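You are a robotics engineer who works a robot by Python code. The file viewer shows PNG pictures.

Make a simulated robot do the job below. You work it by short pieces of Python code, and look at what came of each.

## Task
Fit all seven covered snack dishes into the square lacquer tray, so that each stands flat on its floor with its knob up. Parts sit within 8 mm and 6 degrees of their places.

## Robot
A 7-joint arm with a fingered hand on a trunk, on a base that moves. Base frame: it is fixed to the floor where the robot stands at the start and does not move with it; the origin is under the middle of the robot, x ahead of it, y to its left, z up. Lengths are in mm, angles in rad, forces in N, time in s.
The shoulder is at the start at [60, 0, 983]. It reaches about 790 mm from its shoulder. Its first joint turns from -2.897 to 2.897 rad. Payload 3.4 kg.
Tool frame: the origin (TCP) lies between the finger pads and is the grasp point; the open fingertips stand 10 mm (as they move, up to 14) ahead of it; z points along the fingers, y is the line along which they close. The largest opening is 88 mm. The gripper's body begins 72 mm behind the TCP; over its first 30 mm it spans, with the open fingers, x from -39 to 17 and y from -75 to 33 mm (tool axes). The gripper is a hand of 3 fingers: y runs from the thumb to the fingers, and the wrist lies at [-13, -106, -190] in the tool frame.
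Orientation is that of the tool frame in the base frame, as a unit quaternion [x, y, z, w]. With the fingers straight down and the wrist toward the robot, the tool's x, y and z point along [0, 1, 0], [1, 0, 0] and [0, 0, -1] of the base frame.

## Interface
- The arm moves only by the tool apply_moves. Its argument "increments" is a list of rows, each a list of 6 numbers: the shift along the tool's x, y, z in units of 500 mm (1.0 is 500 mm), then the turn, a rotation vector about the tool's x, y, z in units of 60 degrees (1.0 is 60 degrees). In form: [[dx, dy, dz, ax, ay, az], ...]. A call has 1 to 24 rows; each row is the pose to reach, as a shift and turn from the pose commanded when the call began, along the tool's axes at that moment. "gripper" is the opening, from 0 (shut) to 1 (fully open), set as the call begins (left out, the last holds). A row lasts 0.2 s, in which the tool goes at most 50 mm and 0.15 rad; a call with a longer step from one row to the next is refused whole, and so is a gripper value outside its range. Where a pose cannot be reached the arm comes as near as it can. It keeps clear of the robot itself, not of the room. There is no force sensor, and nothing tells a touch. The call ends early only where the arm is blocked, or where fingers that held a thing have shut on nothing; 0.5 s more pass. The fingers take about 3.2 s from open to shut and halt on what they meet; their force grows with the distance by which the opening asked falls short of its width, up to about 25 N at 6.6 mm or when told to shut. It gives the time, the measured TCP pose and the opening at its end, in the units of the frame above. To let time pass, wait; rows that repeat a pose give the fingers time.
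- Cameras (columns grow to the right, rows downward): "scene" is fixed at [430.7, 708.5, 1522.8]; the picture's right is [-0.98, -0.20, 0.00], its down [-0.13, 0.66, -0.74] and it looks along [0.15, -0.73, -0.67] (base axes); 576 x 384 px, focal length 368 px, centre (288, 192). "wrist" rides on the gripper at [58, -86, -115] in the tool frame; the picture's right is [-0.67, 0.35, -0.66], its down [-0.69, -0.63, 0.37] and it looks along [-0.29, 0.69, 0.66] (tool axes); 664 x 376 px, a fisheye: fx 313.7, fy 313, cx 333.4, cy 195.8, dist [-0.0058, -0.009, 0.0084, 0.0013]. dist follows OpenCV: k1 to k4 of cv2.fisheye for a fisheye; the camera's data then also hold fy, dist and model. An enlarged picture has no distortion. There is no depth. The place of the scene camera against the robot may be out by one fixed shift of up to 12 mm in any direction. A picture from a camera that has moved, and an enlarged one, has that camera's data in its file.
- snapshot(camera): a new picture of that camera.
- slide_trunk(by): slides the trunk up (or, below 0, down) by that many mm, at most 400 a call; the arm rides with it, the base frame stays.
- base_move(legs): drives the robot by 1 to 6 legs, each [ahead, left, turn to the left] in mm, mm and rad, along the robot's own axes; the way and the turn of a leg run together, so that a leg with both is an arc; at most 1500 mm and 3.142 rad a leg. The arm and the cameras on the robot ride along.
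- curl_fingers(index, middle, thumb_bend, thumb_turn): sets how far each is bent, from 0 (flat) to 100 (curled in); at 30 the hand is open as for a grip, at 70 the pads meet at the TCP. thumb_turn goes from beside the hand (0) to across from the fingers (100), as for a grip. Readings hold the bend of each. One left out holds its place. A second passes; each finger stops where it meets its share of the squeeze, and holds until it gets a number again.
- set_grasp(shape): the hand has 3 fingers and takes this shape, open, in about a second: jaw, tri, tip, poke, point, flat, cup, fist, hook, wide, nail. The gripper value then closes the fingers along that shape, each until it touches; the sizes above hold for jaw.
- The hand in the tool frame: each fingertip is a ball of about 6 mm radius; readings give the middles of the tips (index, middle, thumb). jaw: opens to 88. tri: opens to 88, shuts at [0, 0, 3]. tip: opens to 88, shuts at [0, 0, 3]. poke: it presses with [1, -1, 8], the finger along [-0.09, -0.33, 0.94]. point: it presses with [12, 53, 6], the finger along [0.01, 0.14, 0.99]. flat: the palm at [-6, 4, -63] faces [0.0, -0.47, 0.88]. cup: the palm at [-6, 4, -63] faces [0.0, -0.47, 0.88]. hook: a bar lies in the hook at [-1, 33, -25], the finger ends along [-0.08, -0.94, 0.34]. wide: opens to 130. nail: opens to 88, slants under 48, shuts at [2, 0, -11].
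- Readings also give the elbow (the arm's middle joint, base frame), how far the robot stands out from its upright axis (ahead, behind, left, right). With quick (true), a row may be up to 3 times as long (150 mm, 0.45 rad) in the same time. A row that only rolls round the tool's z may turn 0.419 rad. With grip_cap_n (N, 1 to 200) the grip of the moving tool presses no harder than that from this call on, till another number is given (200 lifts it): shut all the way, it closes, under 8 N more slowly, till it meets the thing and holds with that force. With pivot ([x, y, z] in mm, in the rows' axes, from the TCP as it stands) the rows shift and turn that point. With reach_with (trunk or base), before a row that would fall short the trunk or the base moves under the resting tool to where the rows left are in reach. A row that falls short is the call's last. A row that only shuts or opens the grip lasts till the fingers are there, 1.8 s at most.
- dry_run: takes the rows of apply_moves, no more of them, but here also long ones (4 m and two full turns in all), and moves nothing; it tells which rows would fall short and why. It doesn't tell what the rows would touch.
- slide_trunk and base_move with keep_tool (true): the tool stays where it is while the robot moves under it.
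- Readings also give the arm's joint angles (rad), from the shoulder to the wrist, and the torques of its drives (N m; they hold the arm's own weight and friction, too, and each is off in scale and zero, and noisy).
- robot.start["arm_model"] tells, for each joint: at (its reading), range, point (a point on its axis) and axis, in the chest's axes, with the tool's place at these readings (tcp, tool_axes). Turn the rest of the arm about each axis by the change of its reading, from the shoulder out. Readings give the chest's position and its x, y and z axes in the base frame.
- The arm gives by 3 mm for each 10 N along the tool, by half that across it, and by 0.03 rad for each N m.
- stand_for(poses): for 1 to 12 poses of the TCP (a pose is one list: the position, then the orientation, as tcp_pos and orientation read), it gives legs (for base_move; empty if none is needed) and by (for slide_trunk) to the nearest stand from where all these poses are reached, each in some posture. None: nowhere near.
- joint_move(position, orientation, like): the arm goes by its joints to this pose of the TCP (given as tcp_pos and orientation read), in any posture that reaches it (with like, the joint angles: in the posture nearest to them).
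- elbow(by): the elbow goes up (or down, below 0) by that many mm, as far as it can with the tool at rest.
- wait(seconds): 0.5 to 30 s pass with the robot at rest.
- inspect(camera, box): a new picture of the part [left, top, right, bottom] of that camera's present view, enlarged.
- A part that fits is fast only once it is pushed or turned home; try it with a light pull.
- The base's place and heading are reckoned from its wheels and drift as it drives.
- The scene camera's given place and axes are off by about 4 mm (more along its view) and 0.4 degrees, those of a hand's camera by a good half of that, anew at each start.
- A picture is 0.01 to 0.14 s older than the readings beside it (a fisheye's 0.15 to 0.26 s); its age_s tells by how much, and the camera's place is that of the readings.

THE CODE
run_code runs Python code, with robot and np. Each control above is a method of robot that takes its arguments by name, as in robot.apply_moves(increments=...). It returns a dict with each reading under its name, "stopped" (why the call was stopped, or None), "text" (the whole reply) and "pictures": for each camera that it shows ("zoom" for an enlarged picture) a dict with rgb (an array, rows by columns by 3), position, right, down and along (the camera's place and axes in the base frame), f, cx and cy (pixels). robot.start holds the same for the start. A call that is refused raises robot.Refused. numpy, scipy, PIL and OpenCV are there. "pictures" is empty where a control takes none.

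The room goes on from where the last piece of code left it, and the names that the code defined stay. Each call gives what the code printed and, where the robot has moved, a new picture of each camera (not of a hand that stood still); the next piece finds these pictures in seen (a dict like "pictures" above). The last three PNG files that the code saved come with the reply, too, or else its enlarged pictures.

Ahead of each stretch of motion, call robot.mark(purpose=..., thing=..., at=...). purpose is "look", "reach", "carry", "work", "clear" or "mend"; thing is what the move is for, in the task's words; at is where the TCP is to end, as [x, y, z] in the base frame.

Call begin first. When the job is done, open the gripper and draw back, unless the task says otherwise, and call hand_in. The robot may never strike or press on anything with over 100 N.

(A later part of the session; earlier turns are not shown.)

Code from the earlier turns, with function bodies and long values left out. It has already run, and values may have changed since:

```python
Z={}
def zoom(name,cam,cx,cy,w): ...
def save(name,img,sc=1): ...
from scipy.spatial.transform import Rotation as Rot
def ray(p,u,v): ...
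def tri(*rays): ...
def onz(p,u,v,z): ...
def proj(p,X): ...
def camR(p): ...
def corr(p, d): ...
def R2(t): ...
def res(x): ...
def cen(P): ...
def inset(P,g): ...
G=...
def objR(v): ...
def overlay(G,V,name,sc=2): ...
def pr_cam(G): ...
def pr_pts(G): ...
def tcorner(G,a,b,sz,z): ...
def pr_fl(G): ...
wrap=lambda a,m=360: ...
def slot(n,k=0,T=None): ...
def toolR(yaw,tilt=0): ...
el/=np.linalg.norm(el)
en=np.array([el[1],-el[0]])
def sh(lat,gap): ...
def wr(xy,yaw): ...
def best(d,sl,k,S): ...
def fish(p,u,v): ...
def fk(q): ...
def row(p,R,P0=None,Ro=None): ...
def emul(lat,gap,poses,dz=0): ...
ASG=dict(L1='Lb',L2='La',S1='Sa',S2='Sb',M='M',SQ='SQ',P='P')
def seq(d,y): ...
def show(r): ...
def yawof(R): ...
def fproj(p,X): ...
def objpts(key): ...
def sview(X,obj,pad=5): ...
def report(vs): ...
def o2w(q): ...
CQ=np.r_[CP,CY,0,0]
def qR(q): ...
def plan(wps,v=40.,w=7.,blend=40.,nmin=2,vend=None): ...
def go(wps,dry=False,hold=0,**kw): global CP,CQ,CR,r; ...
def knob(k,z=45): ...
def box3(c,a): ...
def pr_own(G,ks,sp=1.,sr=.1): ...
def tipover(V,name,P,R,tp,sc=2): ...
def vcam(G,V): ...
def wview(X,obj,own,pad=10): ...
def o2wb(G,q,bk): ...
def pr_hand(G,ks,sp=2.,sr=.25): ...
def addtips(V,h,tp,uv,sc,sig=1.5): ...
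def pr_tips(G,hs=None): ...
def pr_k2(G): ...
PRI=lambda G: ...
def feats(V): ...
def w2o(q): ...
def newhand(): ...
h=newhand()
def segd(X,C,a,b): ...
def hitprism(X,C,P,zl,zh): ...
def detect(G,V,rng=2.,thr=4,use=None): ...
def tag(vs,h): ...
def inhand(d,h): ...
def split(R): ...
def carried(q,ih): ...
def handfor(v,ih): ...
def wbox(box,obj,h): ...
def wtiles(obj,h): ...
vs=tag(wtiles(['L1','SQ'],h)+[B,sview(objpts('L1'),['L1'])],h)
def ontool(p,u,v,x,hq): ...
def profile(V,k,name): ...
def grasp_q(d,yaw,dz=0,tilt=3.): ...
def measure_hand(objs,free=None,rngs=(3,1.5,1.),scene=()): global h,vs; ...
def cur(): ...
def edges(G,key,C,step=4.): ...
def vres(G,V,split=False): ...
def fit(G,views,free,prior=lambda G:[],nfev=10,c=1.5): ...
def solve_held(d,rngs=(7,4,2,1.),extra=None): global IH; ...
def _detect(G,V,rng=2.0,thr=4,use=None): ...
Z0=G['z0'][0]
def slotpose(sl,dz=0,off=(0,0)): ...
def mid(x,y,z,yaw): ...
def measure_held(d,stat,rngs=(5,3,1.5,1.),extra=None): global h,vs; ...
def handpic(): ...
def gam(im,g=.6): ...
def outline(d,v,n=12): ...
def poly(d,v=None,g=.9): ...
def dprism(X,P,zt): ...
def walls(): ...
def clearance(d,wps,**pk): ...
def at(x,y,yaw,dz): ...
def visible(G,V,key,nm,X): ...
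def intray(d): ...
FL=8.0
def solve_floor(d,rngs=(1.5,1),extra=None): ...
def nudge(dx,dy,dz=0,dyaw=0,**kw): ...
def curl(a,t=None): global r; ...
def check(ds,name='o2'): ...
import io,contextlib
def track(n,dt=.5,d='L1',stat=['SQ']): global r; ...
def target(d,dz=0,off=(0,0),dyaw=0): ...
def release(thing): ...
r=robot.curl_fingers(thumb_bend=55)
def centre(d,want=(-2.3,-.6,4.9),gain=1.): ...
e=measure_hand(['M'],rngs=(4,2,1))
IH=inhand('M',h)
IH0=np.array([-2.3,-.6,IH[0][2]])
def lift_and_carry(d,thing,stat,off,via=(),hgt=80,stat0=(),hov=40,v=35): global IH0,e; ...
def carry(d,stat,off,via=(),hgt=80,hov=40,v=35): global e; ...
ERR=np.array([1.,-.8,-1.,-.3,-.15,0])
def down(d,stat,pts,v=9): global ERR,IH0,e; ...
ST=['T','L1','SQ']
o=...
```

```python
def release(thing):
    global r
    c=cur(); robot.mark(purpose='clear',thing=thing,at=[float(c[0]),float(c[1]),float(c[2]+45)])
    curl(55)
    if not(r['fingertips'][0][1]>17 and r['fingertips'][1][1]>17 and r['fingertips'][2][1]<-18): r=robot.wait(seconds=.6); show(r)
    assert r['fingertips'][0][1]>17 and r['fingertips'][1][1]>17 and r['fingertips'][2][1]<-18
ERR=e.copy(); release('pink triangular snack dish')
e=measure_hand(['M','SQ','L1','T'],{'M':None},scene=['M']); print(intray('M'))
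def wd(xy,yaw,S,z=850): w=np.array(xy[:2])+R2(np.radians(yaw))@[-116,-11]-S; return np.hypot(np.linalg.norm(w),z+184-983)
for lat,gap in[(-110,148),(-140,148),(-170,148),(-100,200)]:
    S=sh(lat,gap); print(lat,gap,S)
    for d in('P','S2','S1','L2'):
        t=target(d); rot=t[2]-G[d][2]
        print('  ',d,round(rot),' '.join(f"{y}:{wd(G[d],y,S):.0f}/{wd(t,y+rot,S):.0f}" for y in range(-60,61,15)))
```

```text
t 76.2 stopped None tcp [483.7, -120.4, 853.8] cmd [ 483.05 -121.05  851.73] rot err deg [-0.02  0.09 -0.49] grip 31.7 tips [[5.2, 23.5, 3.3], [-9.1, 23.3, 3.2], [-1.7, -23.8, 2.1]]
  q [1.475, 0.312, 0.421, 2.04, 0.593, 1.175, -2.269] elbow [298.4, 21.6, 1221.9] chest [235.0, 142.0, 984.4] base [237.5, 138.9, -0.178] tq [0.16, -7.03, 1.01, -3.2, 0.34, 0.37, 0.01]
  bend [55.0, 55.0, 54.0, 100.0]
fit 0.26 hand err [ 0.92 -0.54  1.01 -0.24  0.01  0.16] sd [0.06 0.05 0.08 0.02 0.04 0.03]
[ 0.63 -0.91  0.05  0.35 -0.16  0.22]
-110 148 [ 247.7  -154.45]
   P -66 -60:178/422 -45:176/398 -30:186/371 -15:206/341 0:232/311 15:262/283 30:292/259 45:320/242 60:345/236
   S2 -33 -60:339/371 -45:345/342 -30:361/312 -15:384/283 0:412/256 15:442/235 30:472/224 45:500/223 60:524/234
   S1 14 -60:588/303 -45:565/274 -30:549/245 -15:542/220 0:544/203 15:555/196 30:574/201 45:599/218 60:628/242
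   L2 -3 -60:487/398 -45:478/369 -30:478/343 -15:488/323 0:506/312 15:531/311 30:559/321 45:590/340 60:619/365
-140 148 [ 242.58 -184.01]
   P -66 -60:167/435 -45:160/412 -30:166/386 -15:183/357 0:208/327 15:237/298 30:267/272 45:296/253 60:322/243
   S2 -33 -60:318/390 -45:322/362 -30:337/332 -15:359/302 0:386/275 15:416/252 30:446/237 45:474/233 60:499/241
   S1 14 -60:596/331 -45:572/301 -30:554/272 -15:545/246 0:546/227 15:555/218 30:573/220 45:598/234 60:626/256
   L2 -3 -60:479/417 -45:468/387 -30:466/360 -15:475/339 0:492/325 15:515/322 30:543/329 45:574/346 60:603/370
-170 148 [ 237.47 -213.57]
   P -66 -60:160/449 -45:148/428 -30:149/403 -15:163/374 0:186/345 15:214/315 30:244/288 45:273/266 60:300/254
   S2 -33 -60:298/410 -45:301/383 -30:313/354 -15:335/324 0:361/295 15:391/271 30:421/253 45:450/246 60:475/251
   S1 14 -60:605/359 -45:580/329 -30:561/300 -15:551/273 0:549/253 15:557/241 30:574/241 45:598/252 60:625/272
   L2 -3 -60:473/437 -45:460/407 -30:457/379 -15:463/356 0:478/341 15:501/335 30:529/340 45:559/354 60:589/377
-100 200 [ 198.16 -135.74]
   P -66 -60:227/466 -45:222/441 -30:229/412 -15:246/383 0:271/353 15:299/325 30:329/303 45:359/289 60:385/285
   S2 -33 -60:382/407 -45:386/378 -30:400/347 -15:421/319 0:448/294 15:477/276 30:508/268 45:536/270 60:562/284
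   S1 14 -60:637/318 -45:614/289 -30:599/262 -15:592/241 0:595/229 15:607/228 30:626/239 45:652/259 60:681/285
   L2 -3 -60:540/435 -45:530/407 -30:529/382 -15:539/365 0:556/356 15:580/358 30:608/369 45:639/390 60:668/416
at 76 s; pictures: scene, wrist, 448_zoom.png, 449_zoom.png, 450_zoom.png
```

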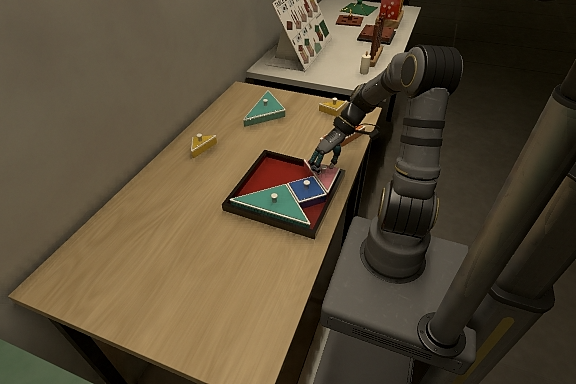

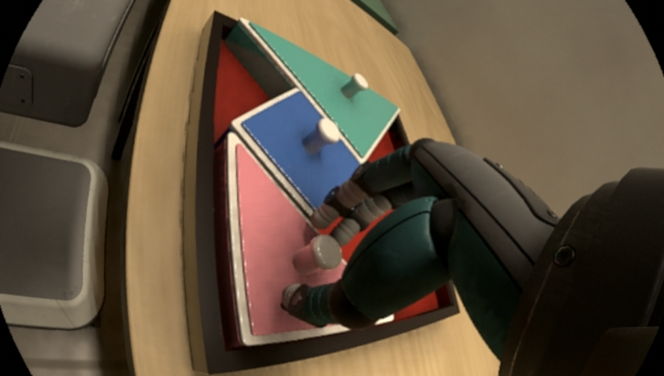

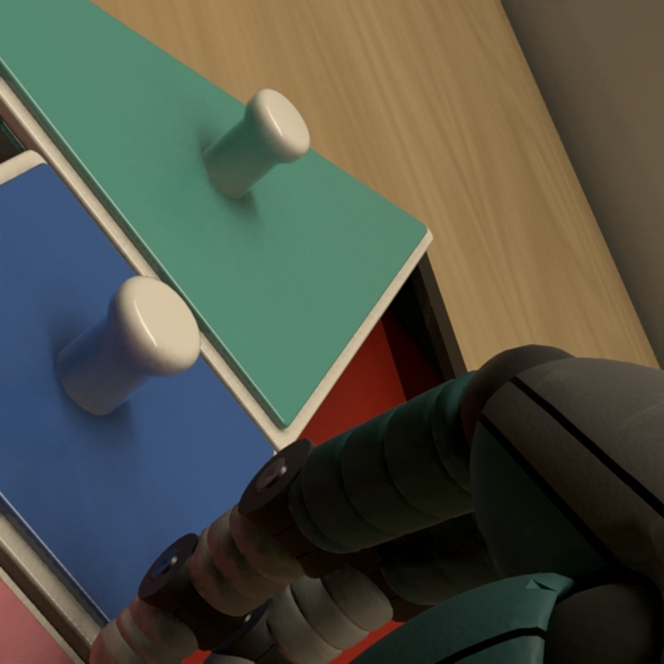

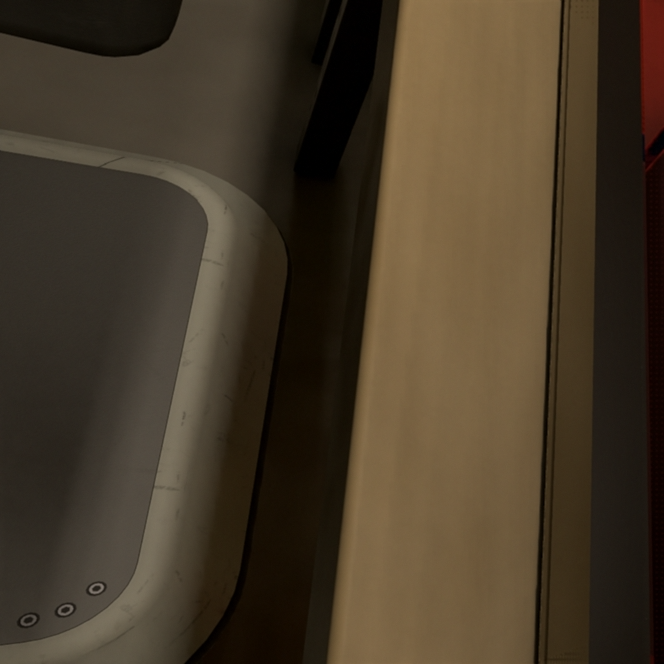

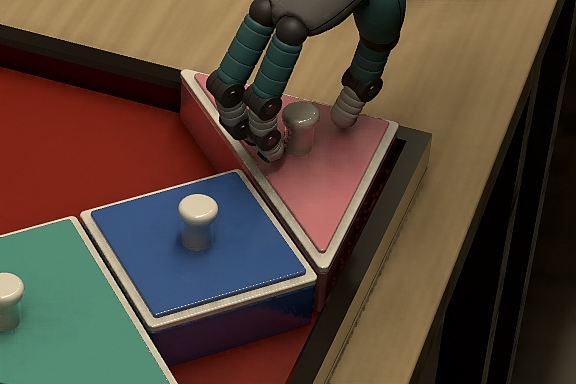

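```python
G['M'][3:]=[FL,0,0]
def reach(d,yaw,thing,stat,via=(),rise=48,err=(.4,-.6,0,-.2,-.1,.1),tilt=2):
    global ERR,e,IH
    up=o2w(CQ); ERR=np.array(err,float); up=up+ERR+[0,0,rise,0,0,0]; g=grasp_q(d,yaw,tilt=tilt)
    robot.mark(purpose='reach',thing=thing,at=[float(a) for a in g[:3]])
    go(([up] if rise else [])+list(via)+[grasp_q(d,yaw,60,tilt=tilt),grasp_q(d,yaw,10,tilt=tilt)],v=40,blend=25,gripper=.38)
    e=measure_hand([d]+stat,rngs=(6,3,1.5,1)); print(inhand(d,h)[0]); assert abs(e-ERR)[:3].max()<5
    ERR=e.copy(); go([g],v=6)
    e=measure_hand([d]+stat,rngs=(4,2,1)); IH=inhand(d,h); print('inhand',IH[0]); ERR=e.copy(); overlay(G,vs[1],'o1',1.2)
reach('P',4,'orange parallelogram snack dish',['T'])
sv=check(['L1','SQ','M'])
```

```text
11 rows t 78.9 stopped None tcp [448.0, -351.6, 859.6] cmd [ 448.07 -351.23  856.35] rot err deg [-0.24 -0.26 -0.08] grip 34.2 tips [[5.2, 23.5, 3.3], [-9.8, 22.2, 2.8], [0.0, -22.4, 2.5]]
  q [1.442, 0.794, 0.215, 1.22, 0.581, 1.178, -1.777] elbow [291.8, -78.6, 1144.2] chest [234.9, 141.6, 984.4] base [237.5, 138.9, -0.178] tq [-0.06, -11.51, 1.33, -3.78, 0.43, 0.09, -0.03]
fit 0.45 hand err [-0.07 -1.91  3.3   0.04  0.06 -0.14] sd [0.11 0.09 0.14 0.09 0.12 0.12]
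[-1.07 -0.61 18.3 ]
5 rows t 80.2 stopped None tcp [447.8, -349.9, 847.5] cmd [ 448.55 -349.92  843.05] rot err deg [-0.19  0.07 -0.  ] grip 34.2 tips [[5.2, 23.5, 3.3], [-9.8, 22.2, 2.8], [0.0, -22.4, 2.5]]
  q [1.44, 0.803, 0.213, 1.241, 0.579, 1.15, -1.794] elbow [290.7, -80.8, 1143.9] chest [234.9, 141.6, 984.4] base [237.5, 138.9, -0.178] tq [0.15, -11.45, 1.38, -3.85, 0.42, 0.08, -0.04]
fit 0.52 hand err [-0.84 -1.93  4.6   0.34 -0.03 -0.03] sd [0.11 0.08 0.15 0.09 0.13 0.12]
inhand [-2.33  0.1   6.33]
check 0.22 tray moved [-0.08  0.07 -0.01] [0.05 0.08 0.05] {'L1': array([0.6 , 0.04, 0.07]), 'SQ': array([ 1.51, -0.51,  0.22]), 'M': array([ 0.63, -1.06,  0.02])}
at 80 s; pictures: scene, wrist, o1.png, o2.png
```

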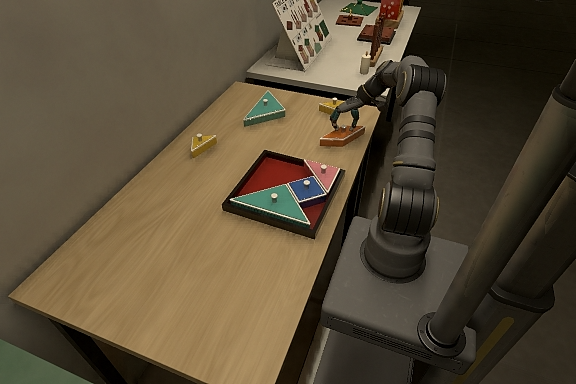

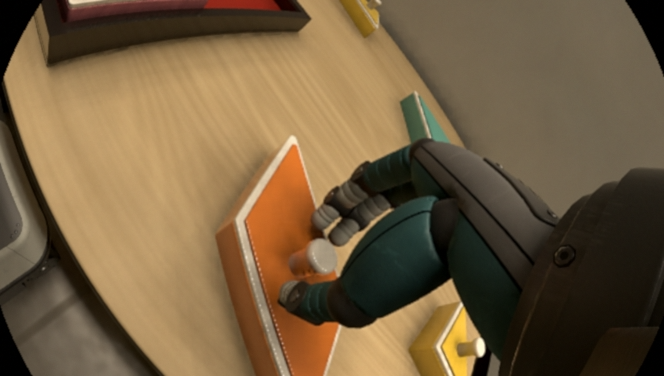

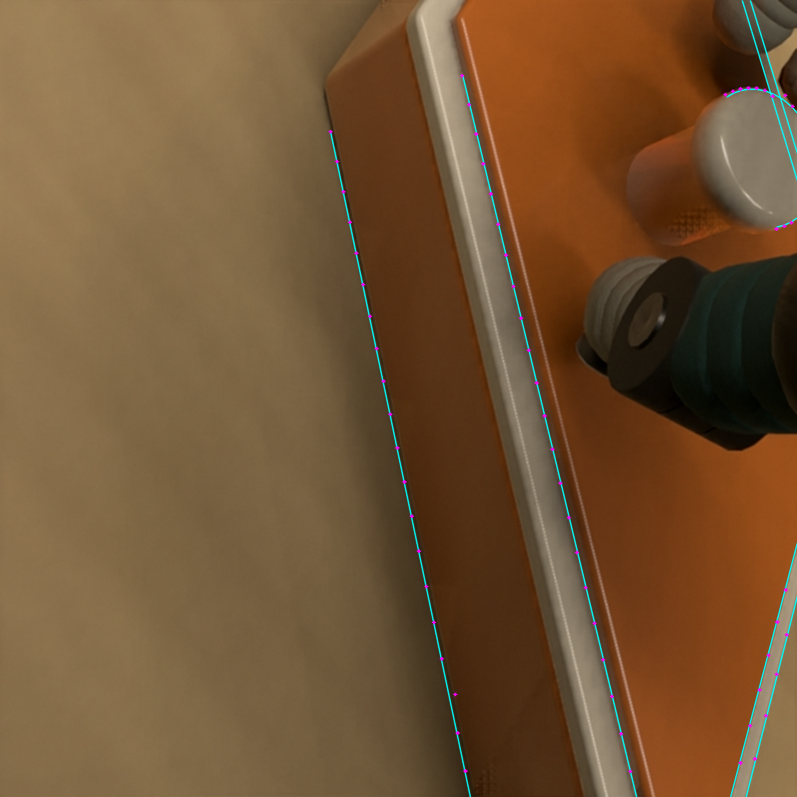

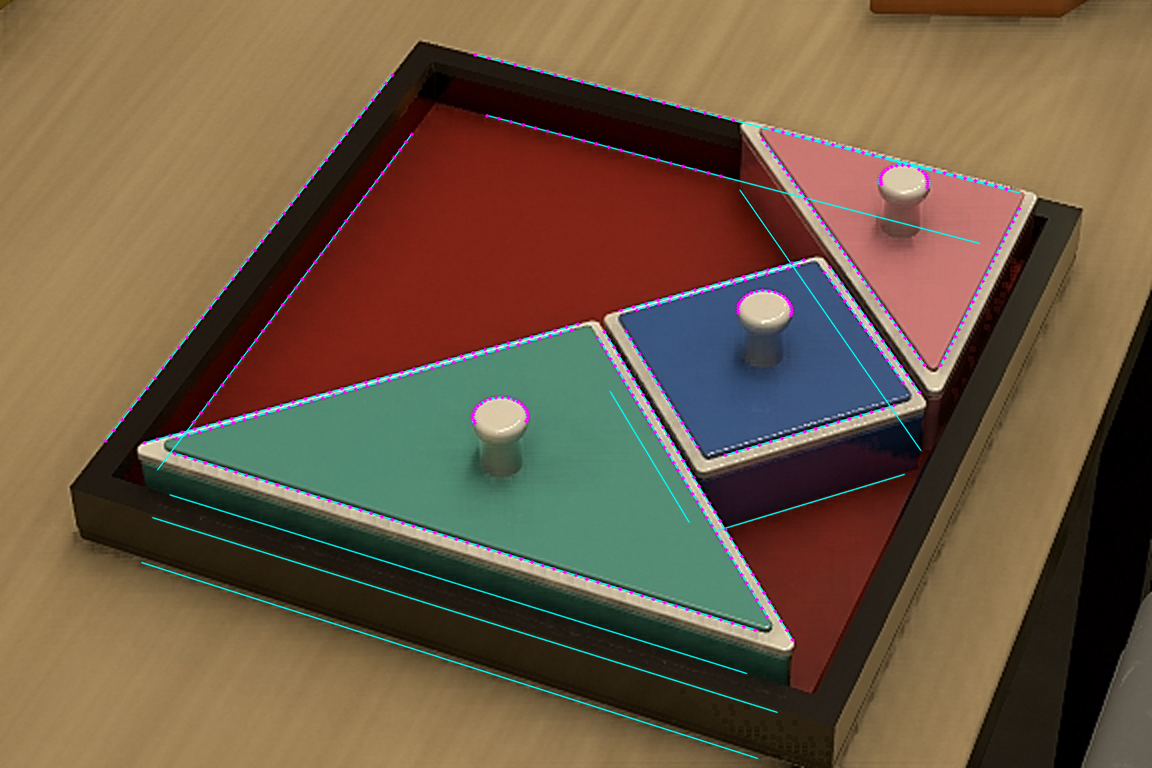

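```python
def grip(d,stat=()):
    global IH0,r
    IH0=np.array([-2.3,0,4.]); curl(67); last=None
    for i in range(8):
        r=robot.wait(seconds=1.5 if i==0 else .5)
        with contextlib.redirect_stdout(io.StringIO()): measure_held(d,list(stat),rngs=(8,5,3,1.5,1))
        print(r['t'],r['bend'],r['fingertips'],G[d],IH[0])
        if last is not None and abs(G[d]-last)[[2,4,5]].max()<.35 and abs(G[d]-last)[[0,1,3]].max()<.6: break
        last=G[d].copy()
    overlay(G,vs[5],'o2'); save('o1',gam(handpic()['rgb']))
grip('P',['S2'])
```

```text
t 81.7 stopped None tcp [447.4, -349.9, 846.8] cmd [ 448.55 -349.92  843.05] rot err deg [-0.19  0.07 -0.  ] grip 4.8 tips [[5.4, 9.1, 3.8], [-9.4, 8.9, 2.7], [0.9, -11.0, 1.7]]
  q [1.44, 0.805, 0.213, 1.243, 0.581, 1.15, -1.796] elbow [290.7, -80.8, 1143.9] chest [235.0, 141.6, 984.4] base [237.5, 138.9, -0.178] tq [0.38, -11.8, 1.14, -4.29, 0.41, 0.09, 0.0]
  bend [68.0, 67.0, 66.0, 100.0]
83.2 [68.0, 67.0, 66.0, 100.0] [[5.4, 9.1, 3.8], [-9.4, 8.9, 2.7], [0.9, -11.0, 1.7]] [ 450.76 -353.11 -126.37   -0.11   -0.21    0.08] [-2.6   0.15  4.18]
83.7 [68.0, 67.0, 66.0, 100.0] [[5.4, 9.1, 3.8], [-9.4, 8.9, 2.7], [0.9, -11.0, 1.7]] [ 450.78 -353.11 -126.39   -0.13   -0.22    0.11] [-2.59  0.14  4.15]
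at 84 s; pictures: scene, wrist, o2.png, o1.png
```

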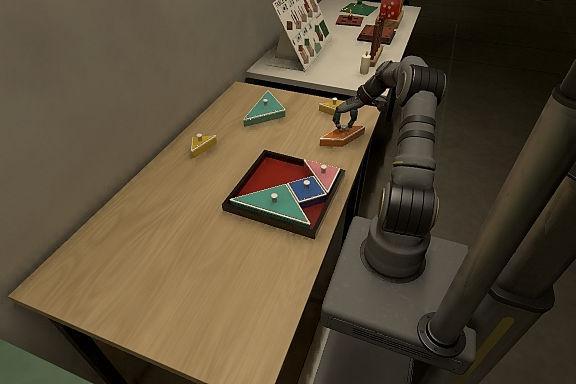

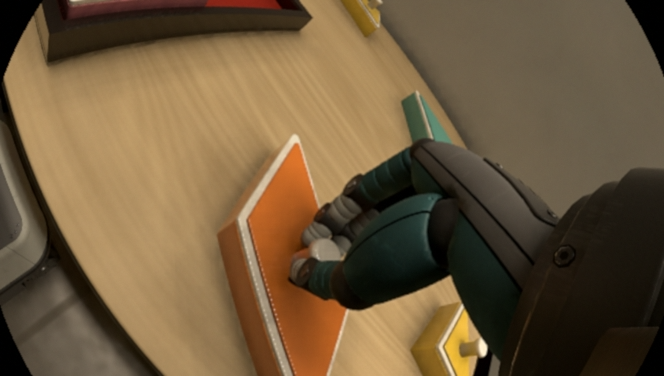

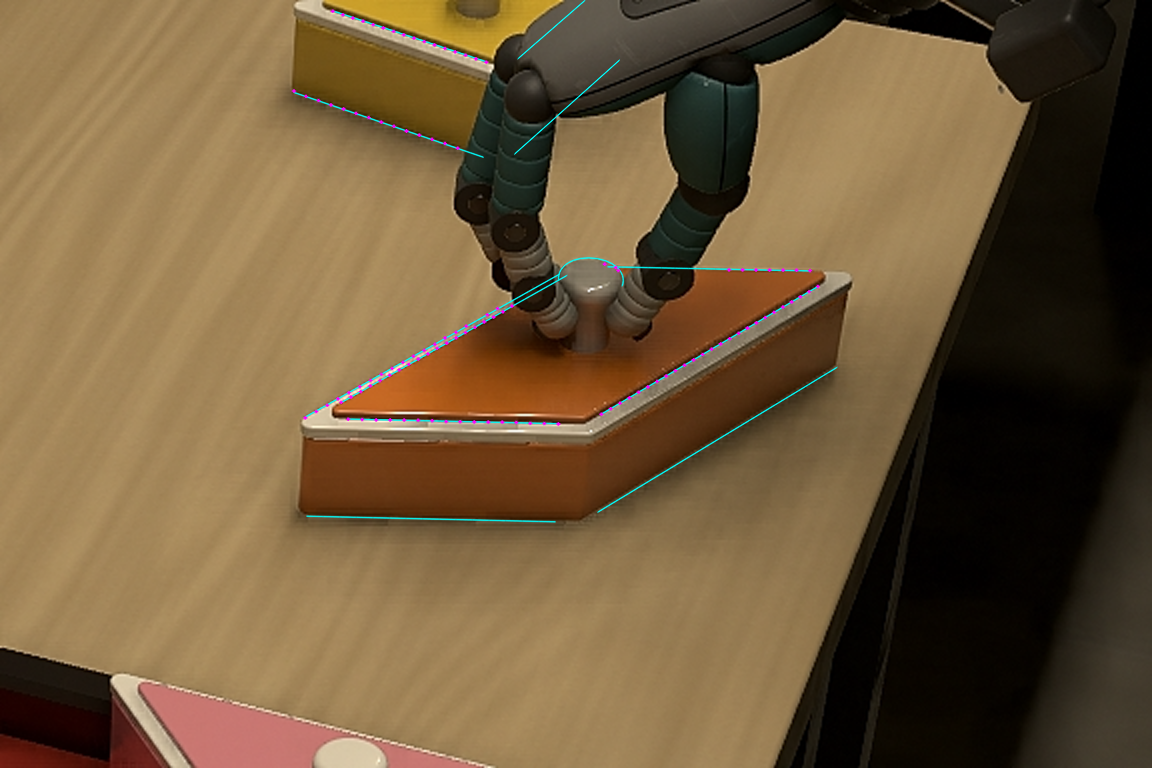

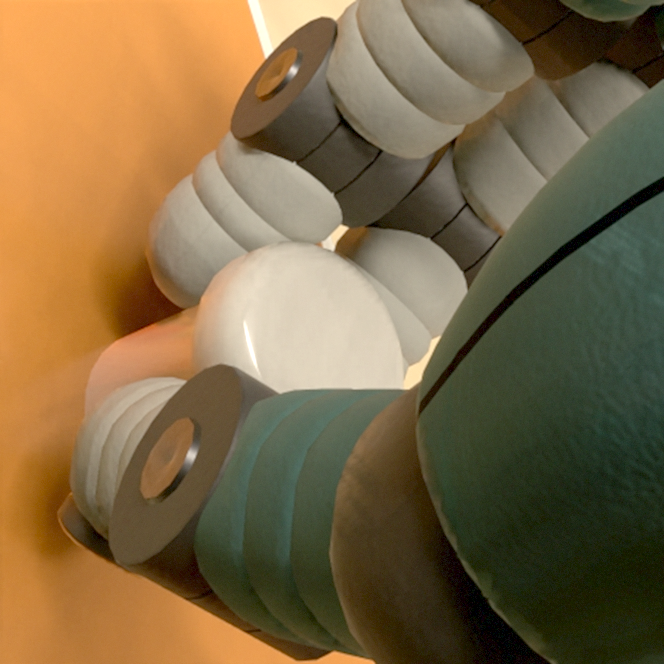

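```python
ERR=np.array([0,-.8,1.5,0,-.1,0]); ST=['T','L1','SQ','M']
lift_and_carry('P','orange parallelogram snack dish',ST,(.8,1.5),stat0=['S2'],hgt=66)
```

```text
4 rows t 84.8 stopped None tcp [446.3, -351.1, 854.4] cmd [ 448.55 -349.92  851.05] rot err deg [-0.1  -0.01 -0.  ] grip 4.7 tips [[5.4, 9.1, 3.8], [-9.4, 8.9, 2.7], [0.9, -11.0, 1.7]]
  q [1.44, 0.796, 0.211, 1.23, 0.578, 1.166, -1.784] elbow [293.0, -77.2, 1142.7] chest [234.9, 141.5, 984.4] base [237.5, 138.9, -0.178] tq [0.36, -12.99, 1.44, -4.86, 0.6, 0.31, 0.05]
[68.0, 67.0, 66.0, 100.0]
fit 0.4 P [ 450.22 -353.24 -126.87    7.23    0.73    0.95] pred [ 451.36 -352.02 -126.53    7.08   -0.15    0.13] sd [0.17 0.58 0.18 0.4  0.15 0.19] 
 hand err [-1.05 -2.12  1.61  0.07  0.01  0.24] sd [0.23 0.57 0.42 0.11 0.06 0.13] inhand [-2.5   0.06  4.11] corner z [7.85 7.83 6.62 6.65]
[ 0.09 -0.08 -0.04] [0.52 0.8  0.43]
S2:77 S2:77 S2:79 S2:95 T:90 T:74 T:56 M:38 M:27 M:26 kM:12 kM:4 kM:14 SQ:8
at 85 s; pictures: scene, wrist, o2.png, o1.png
```

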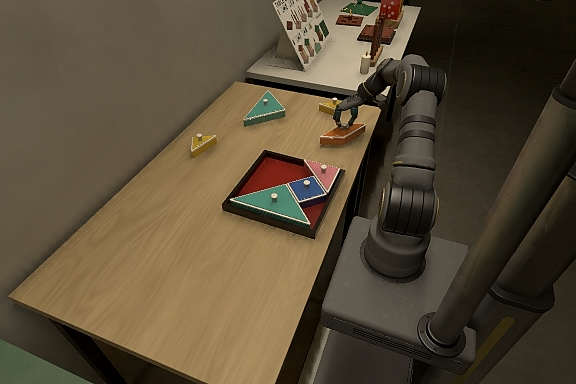

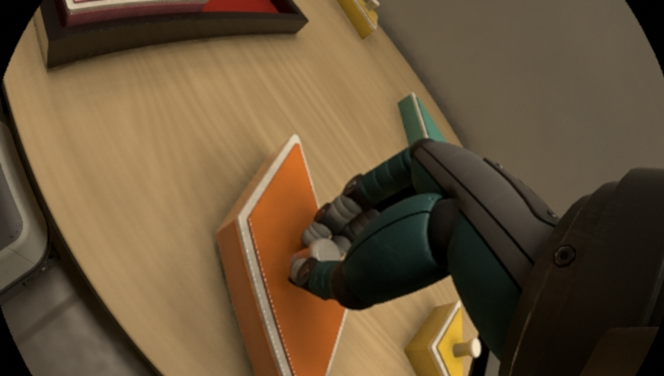

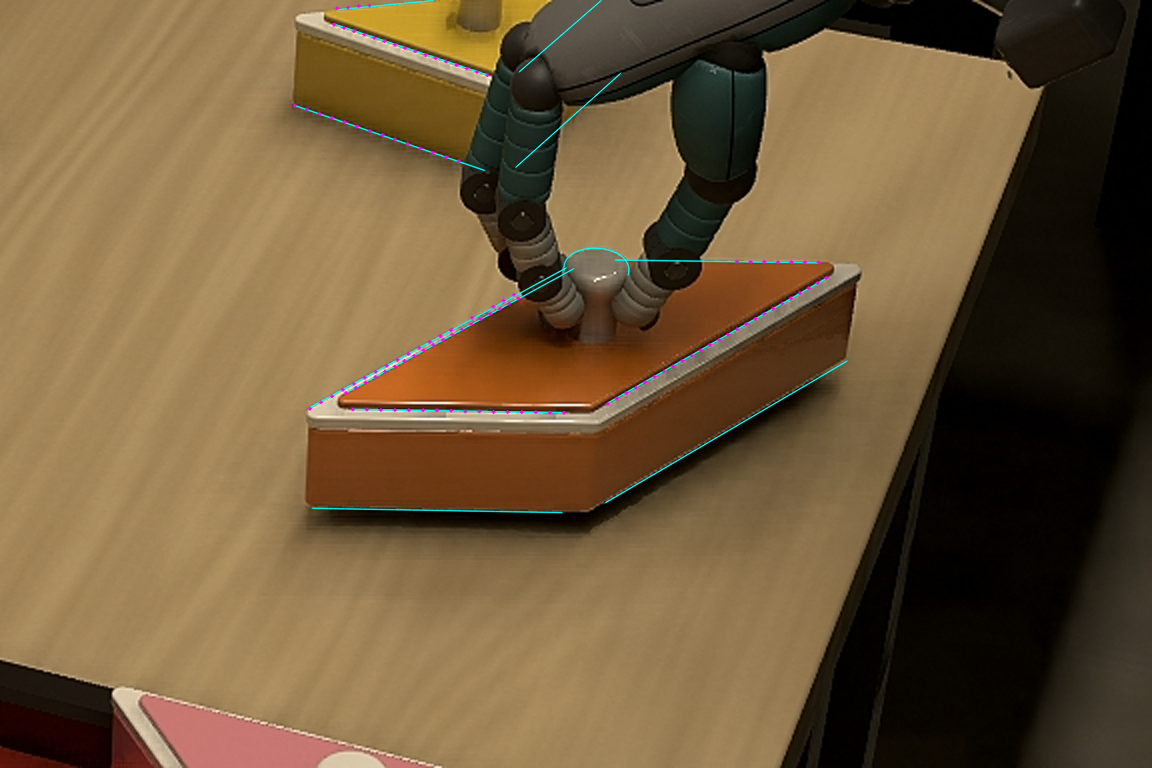

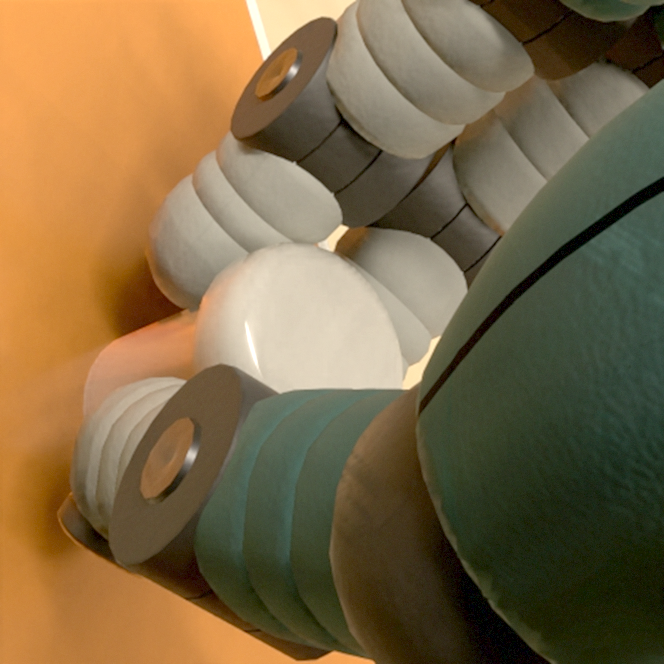

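```python
carry('P',ST,(.8,1.5),hgt=80)
overlay(G,vs[5],'o2'); overlay(G,vs[0],'o1',1.2)
```

```text
S2:77 S2:77 S2:79 S2:92 T:103 T:91 T:74 M:57 M:44 M:40 kM:35 kM:18 kM:17 SQ:16 SQ:8
15 rows t 89.1 stopped None tcp [595.2, -149.0, 894.8] cmd [ 595.88 -149.47  891.9 ] rot err deg [-0.11  0.07 -0.13] grip 5.0 tips [[5.4, 9.1, 3.8], [-9.4, 8.9, 2.7], [0.9, -11.0, 1.7]]
  q [1.089, 0.007, 0.604, 2.227, -0.803, 0.372, 1.072] elbow [321.4, 106.3, 1243.6] chest [235.3, 142.2, 984.4] base [237.5, 138.9, -0.178] tq [0.32, -5.17, -0.07, -5.16, -0.06, -0.29, -0.02]
[68.0, 67.0, 66.0, 100.0]
fit 0.23 P [ 594.98 -148.01  168.2    49.41    0.88   -0.44] pred [ 595.6  -150.06  168.44   48.      0.     -0.  ] sd [0.14 0.52 0.14 0.44 0.18 0.18] 
 hand err [-0.38  0.73  2.43  0.13  0.18 -0.02] sd [0.13 0.47 0.38 0.07 0.1  0.08] inhand [-2.47 -0.48  3.6 ] corner z [50.02 49.51 48.8  49.32]
[-0.22  3.39 -0.24 41.6   0.88 -0.44]
wrist P.lt2:0.02(11) P.lb3:0.04(16) T.to3:-0.04(13) T.tf3:0.04(11)
wrist P.lb0:-0.10(22) P.lt1:-0.08(6) P.rt1:0.14(3)
wrist P.lt1:-0.04(12) P.rt1:0.19(10) T.to2:-0.12(3) M.rt0:-0.23(3)
wrist P.lt2:-0.01(11) P.lb3:0.01(3)
wrist T.to3:-0.04(21) T.tf3:0.04(25)
scene P.lb0:0.05(25) P.lt1:-0.11(16) P.rt1:0.06(16) P.lt2:-0.25(7) P.lb3:-0.07(16) T.to3:-0.03(23) T.tf3:-0.02(27) L1.lt0:-0.04(7) L1.rt0:-0.04(8) L1.rt2:-0.04(3) SQ.lt0:-0.00(16) SQ.rt0:-0.01(16) SQ.lb1:0.25(3) SQ.lt3:0.09(11) SQ.rt3:0.03(10) SQ.kn:-0.05(22) M.lt0:-0.08(16) M.lb1:0.02(20) M.lb2:0.02(19) M.kn:0.18(22)
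at 89 s; pictures: scene, wrist, o2.png, o1.png
```

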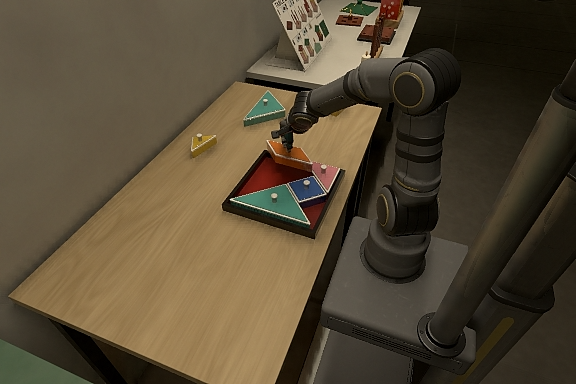

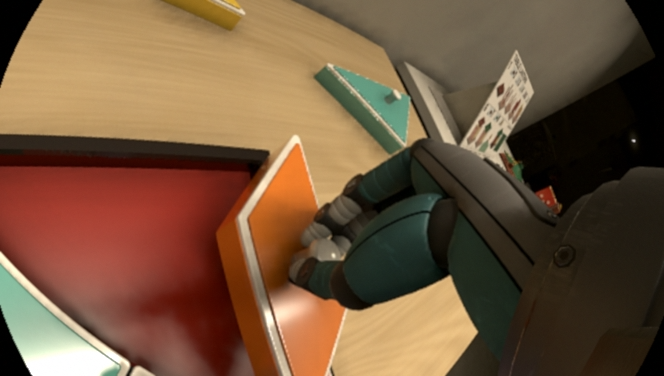

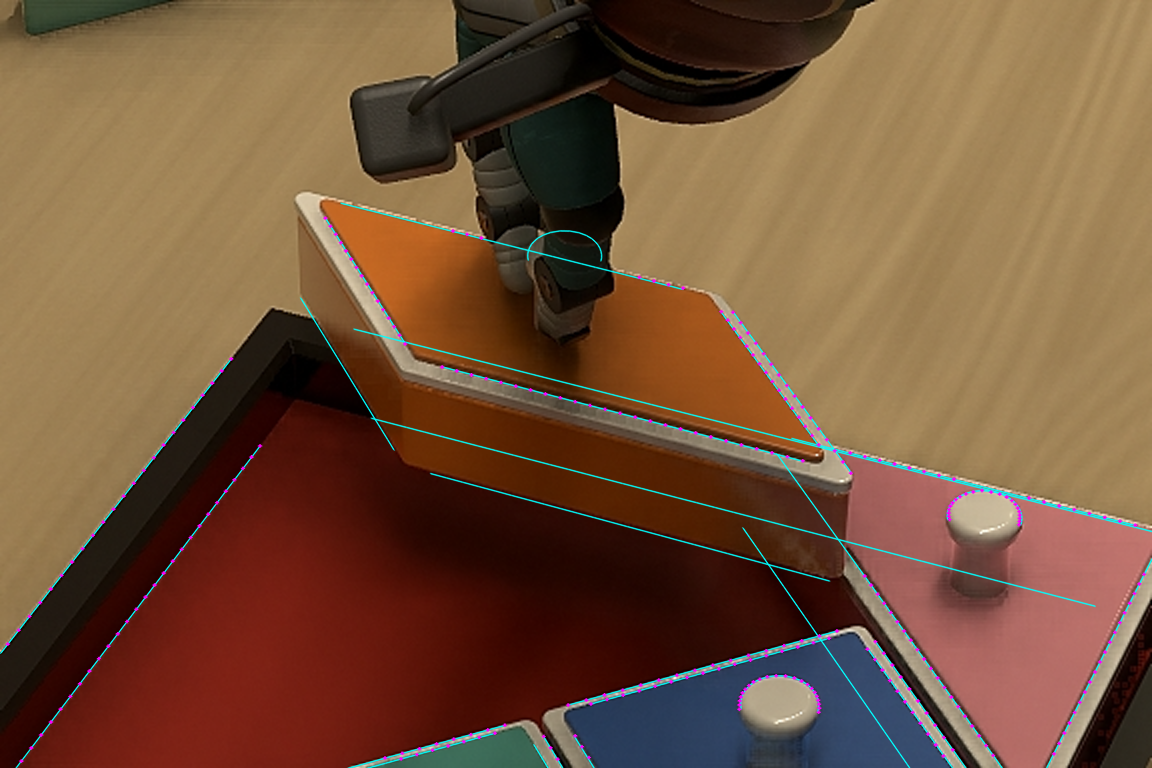

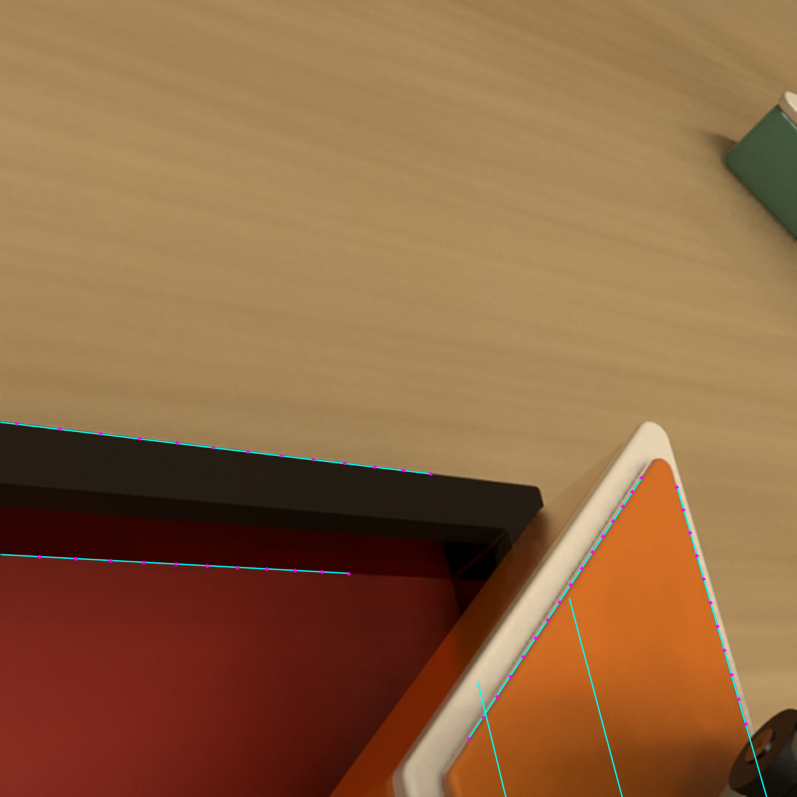

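```python
def wextra(obj,h): return [wbox(b,obj,h) for b in([15,240,150,376],[290,0,450,160],[150,0,290,130],[40,20,170,150])]
def measure_held(d,stat,rngs=(5,3,1.5,1.),extra=None):
    global h,vs
    h=newhand(); G[d]=carried(G[h],IH)
    vs=wtiles([d]+stat,h)+[sview(objpts(d),[d]+stat)]
    if d[0]=='L': op=objpts(d); vs+=[sview(np.array([op[i+3],(op[i+3]+knob(d))/2]),[d]+stat) for i in range(3)]
    if stat: vs+=wextra(stat,h)
    vs=tag(vs,h); return solve_held(d,rngs,extra)
ST=['T','L1','SQ','M','L2','S1']
e=measure_held('P',ST,rngs=(3,1.5,1)); print(intray('P')); report(vs[6:])
o=down('P',ST,[(33,(1.,2)),(19.5,(.5,1.5))])
if abs(o[:2]-[.5,1.5]).max()<2.2 and abs(o[4:]).max()<1.2:
    o=down('P',ST,[(13,(.3,.8)),(0,(0,-.5))])
overlay(G,vs[5],'o2')
```

```text
fit 0.37 P [ 594.84 -148.07  168.52   49.01    0.98   -1.06] pred [ 595.35 -149.55  168.07   48.48    0.6    -0.43] sd [0.14 0.19 0.14 0.19 0.19 0.19] 
 hand err [-0.02  0.5   1.84  0.08 -0.06  0.01] sd [0.04 0.05 0.03 0.01 0.01 0.01] inhand [-2.8  -0.88  3.4 ] corner z [50.05 48.32 47.99 49.73]
[-0.34  3.3   0.08 41.2   0.98 -1.06]
wrist T.to1:-0.04(9) L1.lt2:-0.07(17) L1.rt2:-0.15(17) SQ.lb1:-0.01(16) SQ.lt3:0.12(16) SQ.rt3:-0.02(16) SQ.kn:-0.13(22) M.lb1:-0.01(18) M.lt2:-0.11(10) M.rt2:-0.00(11)
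wrist L2.lt0:0.09(36) L2.lt1:0.19(45) L2.lb2:0.14(37) L2.bb2:0.19(36) L2.kn:-0.01(20)
wrist S1.lb1:0.05(16) S1.bb1:-0.18(24) S1.lt2:-0.30(12)
wrist T.to3:0.03(19) T.tf3:0.01(22) S1.lt0:0.22(9) S1.lb1:-0.00(8) S1.bb1:0.02(11)
SQ:6 SQ:3 SQ:2 SQ:2 SQ:2 SQ:2
6 rows t 90.6 stopped None tcp [595.4, -153.0, 872.3] cmd [ 596.4  -151.35  870.32] rot err deg [-0.42 -0.14 -0.03] grip 5.0 tips [[5.4, 9.1, 3.8], [-9.4, 8.9, 2.7], [0.9, -11.0, 1.7]]
  q [1.052, 0.079, 0.585, 2.246, -1.1, 0.368, 1.347] elbow [327.4, 91.1, 1241.8] chest [235.3, 142.2, 984.4] base [237.5, 138.9, -0.178] tq [-0.28, -5.63, 0.17, -4.38, -0.23, -0.17, 0.03]
fit 0.35 P [ 595.89 -152.23  167.61   28.74    0.17    0.32] pred [ 595.3  -150.    168.44   27.5    -0.     -0.  ] sd [0.14 0.18 0.13 0.23 0.29 0.21] 
 hand err [-0.29 -1.81  2.74  0.1  -0.35 -0.25] sd [0.03 0.03 0.03 0.01 0.01 0.01] inhand [-2.04 -0.53  3.04] corner z [28.61 29.33 28.87 28.16]
offset [ 1.52 -0.56 -0.83 20.93  0.17  0.32]
T:0 T:1 T:1 T:1 T:1
5 rows t 92.1 stopped None tcp [595.3, -151.6, 852.8] cmd [ 594.9  -150.94  849.59] rot err deg [-0.3  -0.06 -0.38] grip 4.5 tips [[5.4, 9.1, 3.8], [-9.4, 8.9, 2.7], [0.7, -10.2, 2.2]]
  q [1.131, 0.143, 0.67, 2.265, -1.326, 0.37, 1.552] elbow [331.7, 74.4, 1238.0] chest [235.1, 142.3, 984.3] base [237.5, 138.9, -0.178] tq [0.39, -4.29, 0.65, -2.17, -0.03, 0.06, 0.01]
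fit 0.3 P [ 595.18 -152.04  168.35    8.5     0.08   -0.1 ] pred [ 594.41 -151.86  168.44    8.      0.     -0.  ] sd [0.12 0.18 0.12 0.18 0.17 0.17] 
 hand err [ 0.89 -1.65  3.36 -0.26 -0.25  0.02] sd [0.04 0.03 0.04 0.01 0.01 0.02] inhand [-2.56 -0.42  3.2 ] corner z [8.59 8.42 8.4  8.57]
offset [ 0.79 -0.52 -0.09  0.69  0.08 -0.1 ]
at 92 s; pictures: scene, wrist, o2.png
```

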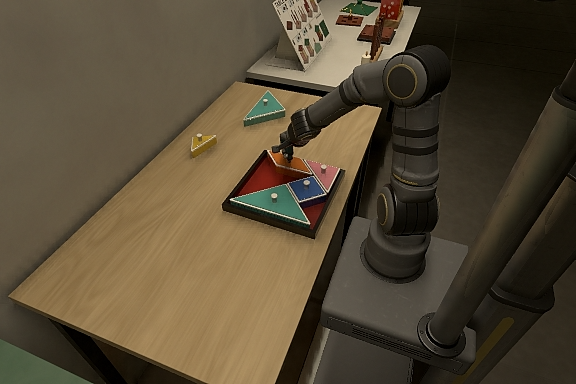

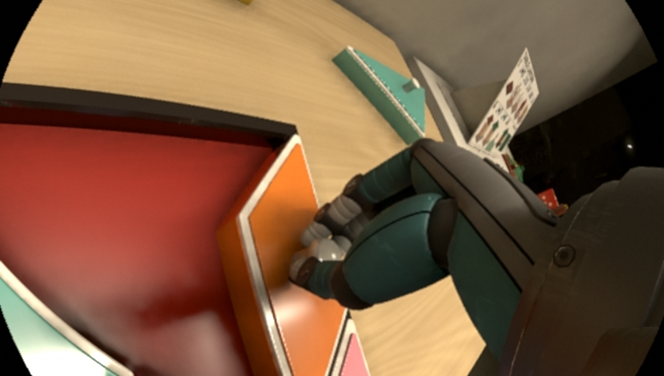

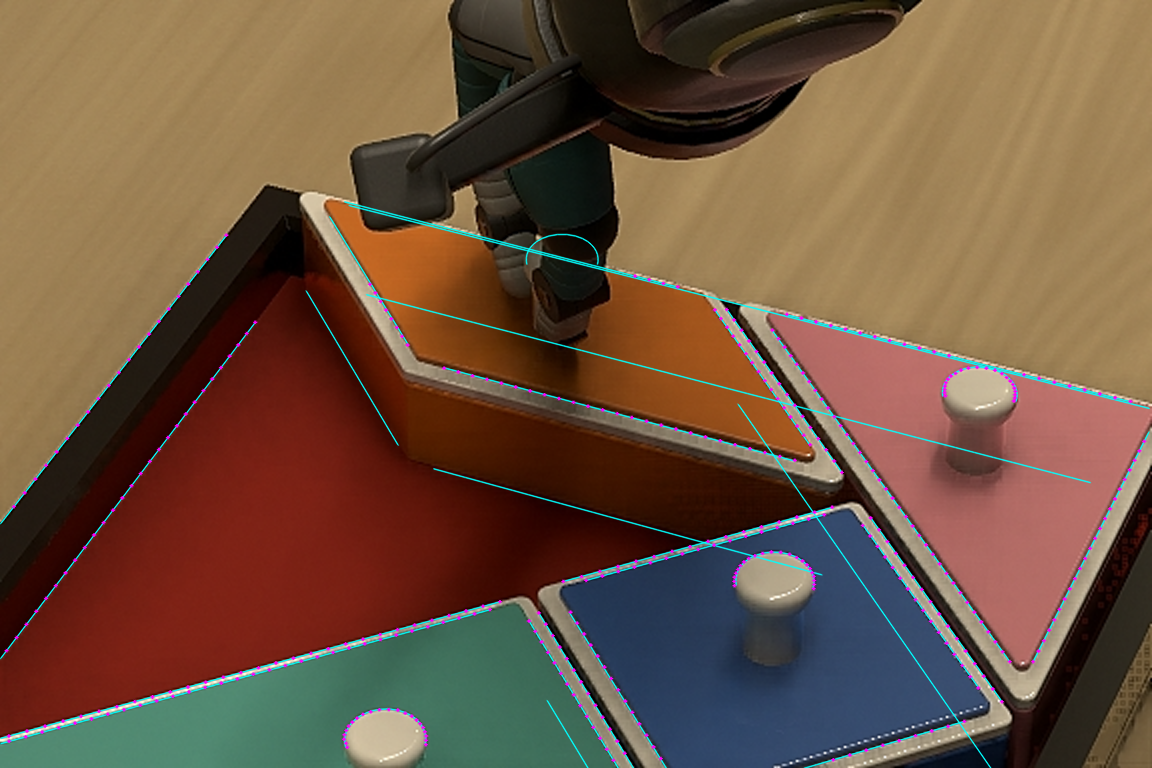

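```python
ERR=e.copy(); release('orange parallelogram snack dish')
c=cur(); up=c+[0,0,40,0,0,0]; q=grasp_q('P',-20,65,tilt=2)
go([up,q],v=35,blend=15,gripper=.38)
e=measure_hand(['T','L1','SQ','M','L2']); sv=check(['L1','SQ','M','P'])
# table's front edge
ta=robot.inspect(camera='scene',box=[250,300,346,364])['pictures']['zoom']; tb=robot.inspect(camera='scene',box=[320,90,416,154])['pictures']['zoom']
def redge(p,rows):
    out=[]
    for v in rows:
        x=p['rgb'][v].astype(int); w=(x[:,0]>110)&(x[:,0]-x[:,2]>45); j=np.where(w)[0].max()+1; out.append(onz(corr(p,G['ds']),j,v+.5,Z0)[:2])
    return np.array(out)
Pe=np.r_[redge(ta,[50,200,350]),redge(Z['P'],[60,200,350])]; print(np.c_[Pe@en,Pe@el])
bo=o2w(np.r_[r['chest position'],0,0,0]); print(bo,bo[:2]@en,bo[:2]@el)
```

```text
t 93.5 stopped None tcp [594.2, -152.8, 851.9] cmd [ 594.9  -150.94  849.59] rot err deg [-0.11  0.11 -0.39] grip 28.3 tips [[5.5, 23.6, 3.3], [-9.9, 23.5, 2.7], [-1.2, -20.5, 2.1]]
  q [1.129, 0.148, 0.667, 2.267, -1.337, 0.37, 1.559] elbow [331.2, 75.3, 1239.3] chest [235.1, 142.3, 984.2] base [237.5, 138.9, -0.178] tq [0.01, -5.21, 0.6, -3.46, -0.17, -0.05, 0.05]
  bend [55.0, 55.0, 57.0, 100.0]
10 rows t 96.3 stopped None tcp [593.9, -150.5, 919.1] cmd [ 593.67 -150.05  916.48] rot err deg [-0.38  0.07 -0.06] grip 34.0 tips [[5.5, 23.6, 3.3], [-8.7, 22.1, 3.3], [0.0, -23.8, 2.3]]
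  q [1.196, 0.017, 0.445, 2.126, 0.742, 0.527, -1.148] elbow [315.9, 99.5, 1244.5] chest [235.1, 142.2, 984.1] base [237.5, 138.9, -0.178] tq [-0.23, -5.0, 0.29, -4.55, 0.18, -0.13, 0.05]
fit 0.18 hand err [-0.56 -1.03  0.5   0.06 -0.29 -0.27] sd [0.08 0.07 0.08 0.02 0.04 0.04]
check 0.21 tray moved [-0.07  0.07 -0.  ] [0.11 0.49 0.04] {'L1': array([0.61, 0.03, 0.06]), 'SQ': array([ 1.51, -0.51,  0.22]), 'M': array([ 0.62, -1.08,  0.  ]), 'P': array([ 1.14, -1.06,  0.08])}
[[ 418.09  368.07]
 [ 418.05  427.76]
 [ 418.03  481.59]
 [ 417.09 -495.11]
 [ 417.58 -330.52]
 [ 417.57 -181.68]]
[236.15 142.9  984.1    0.15   0.     0.  ] 208.35699277120355 181.0417398048454
at 96 s; pictures: scene, wrist, o2.png
```

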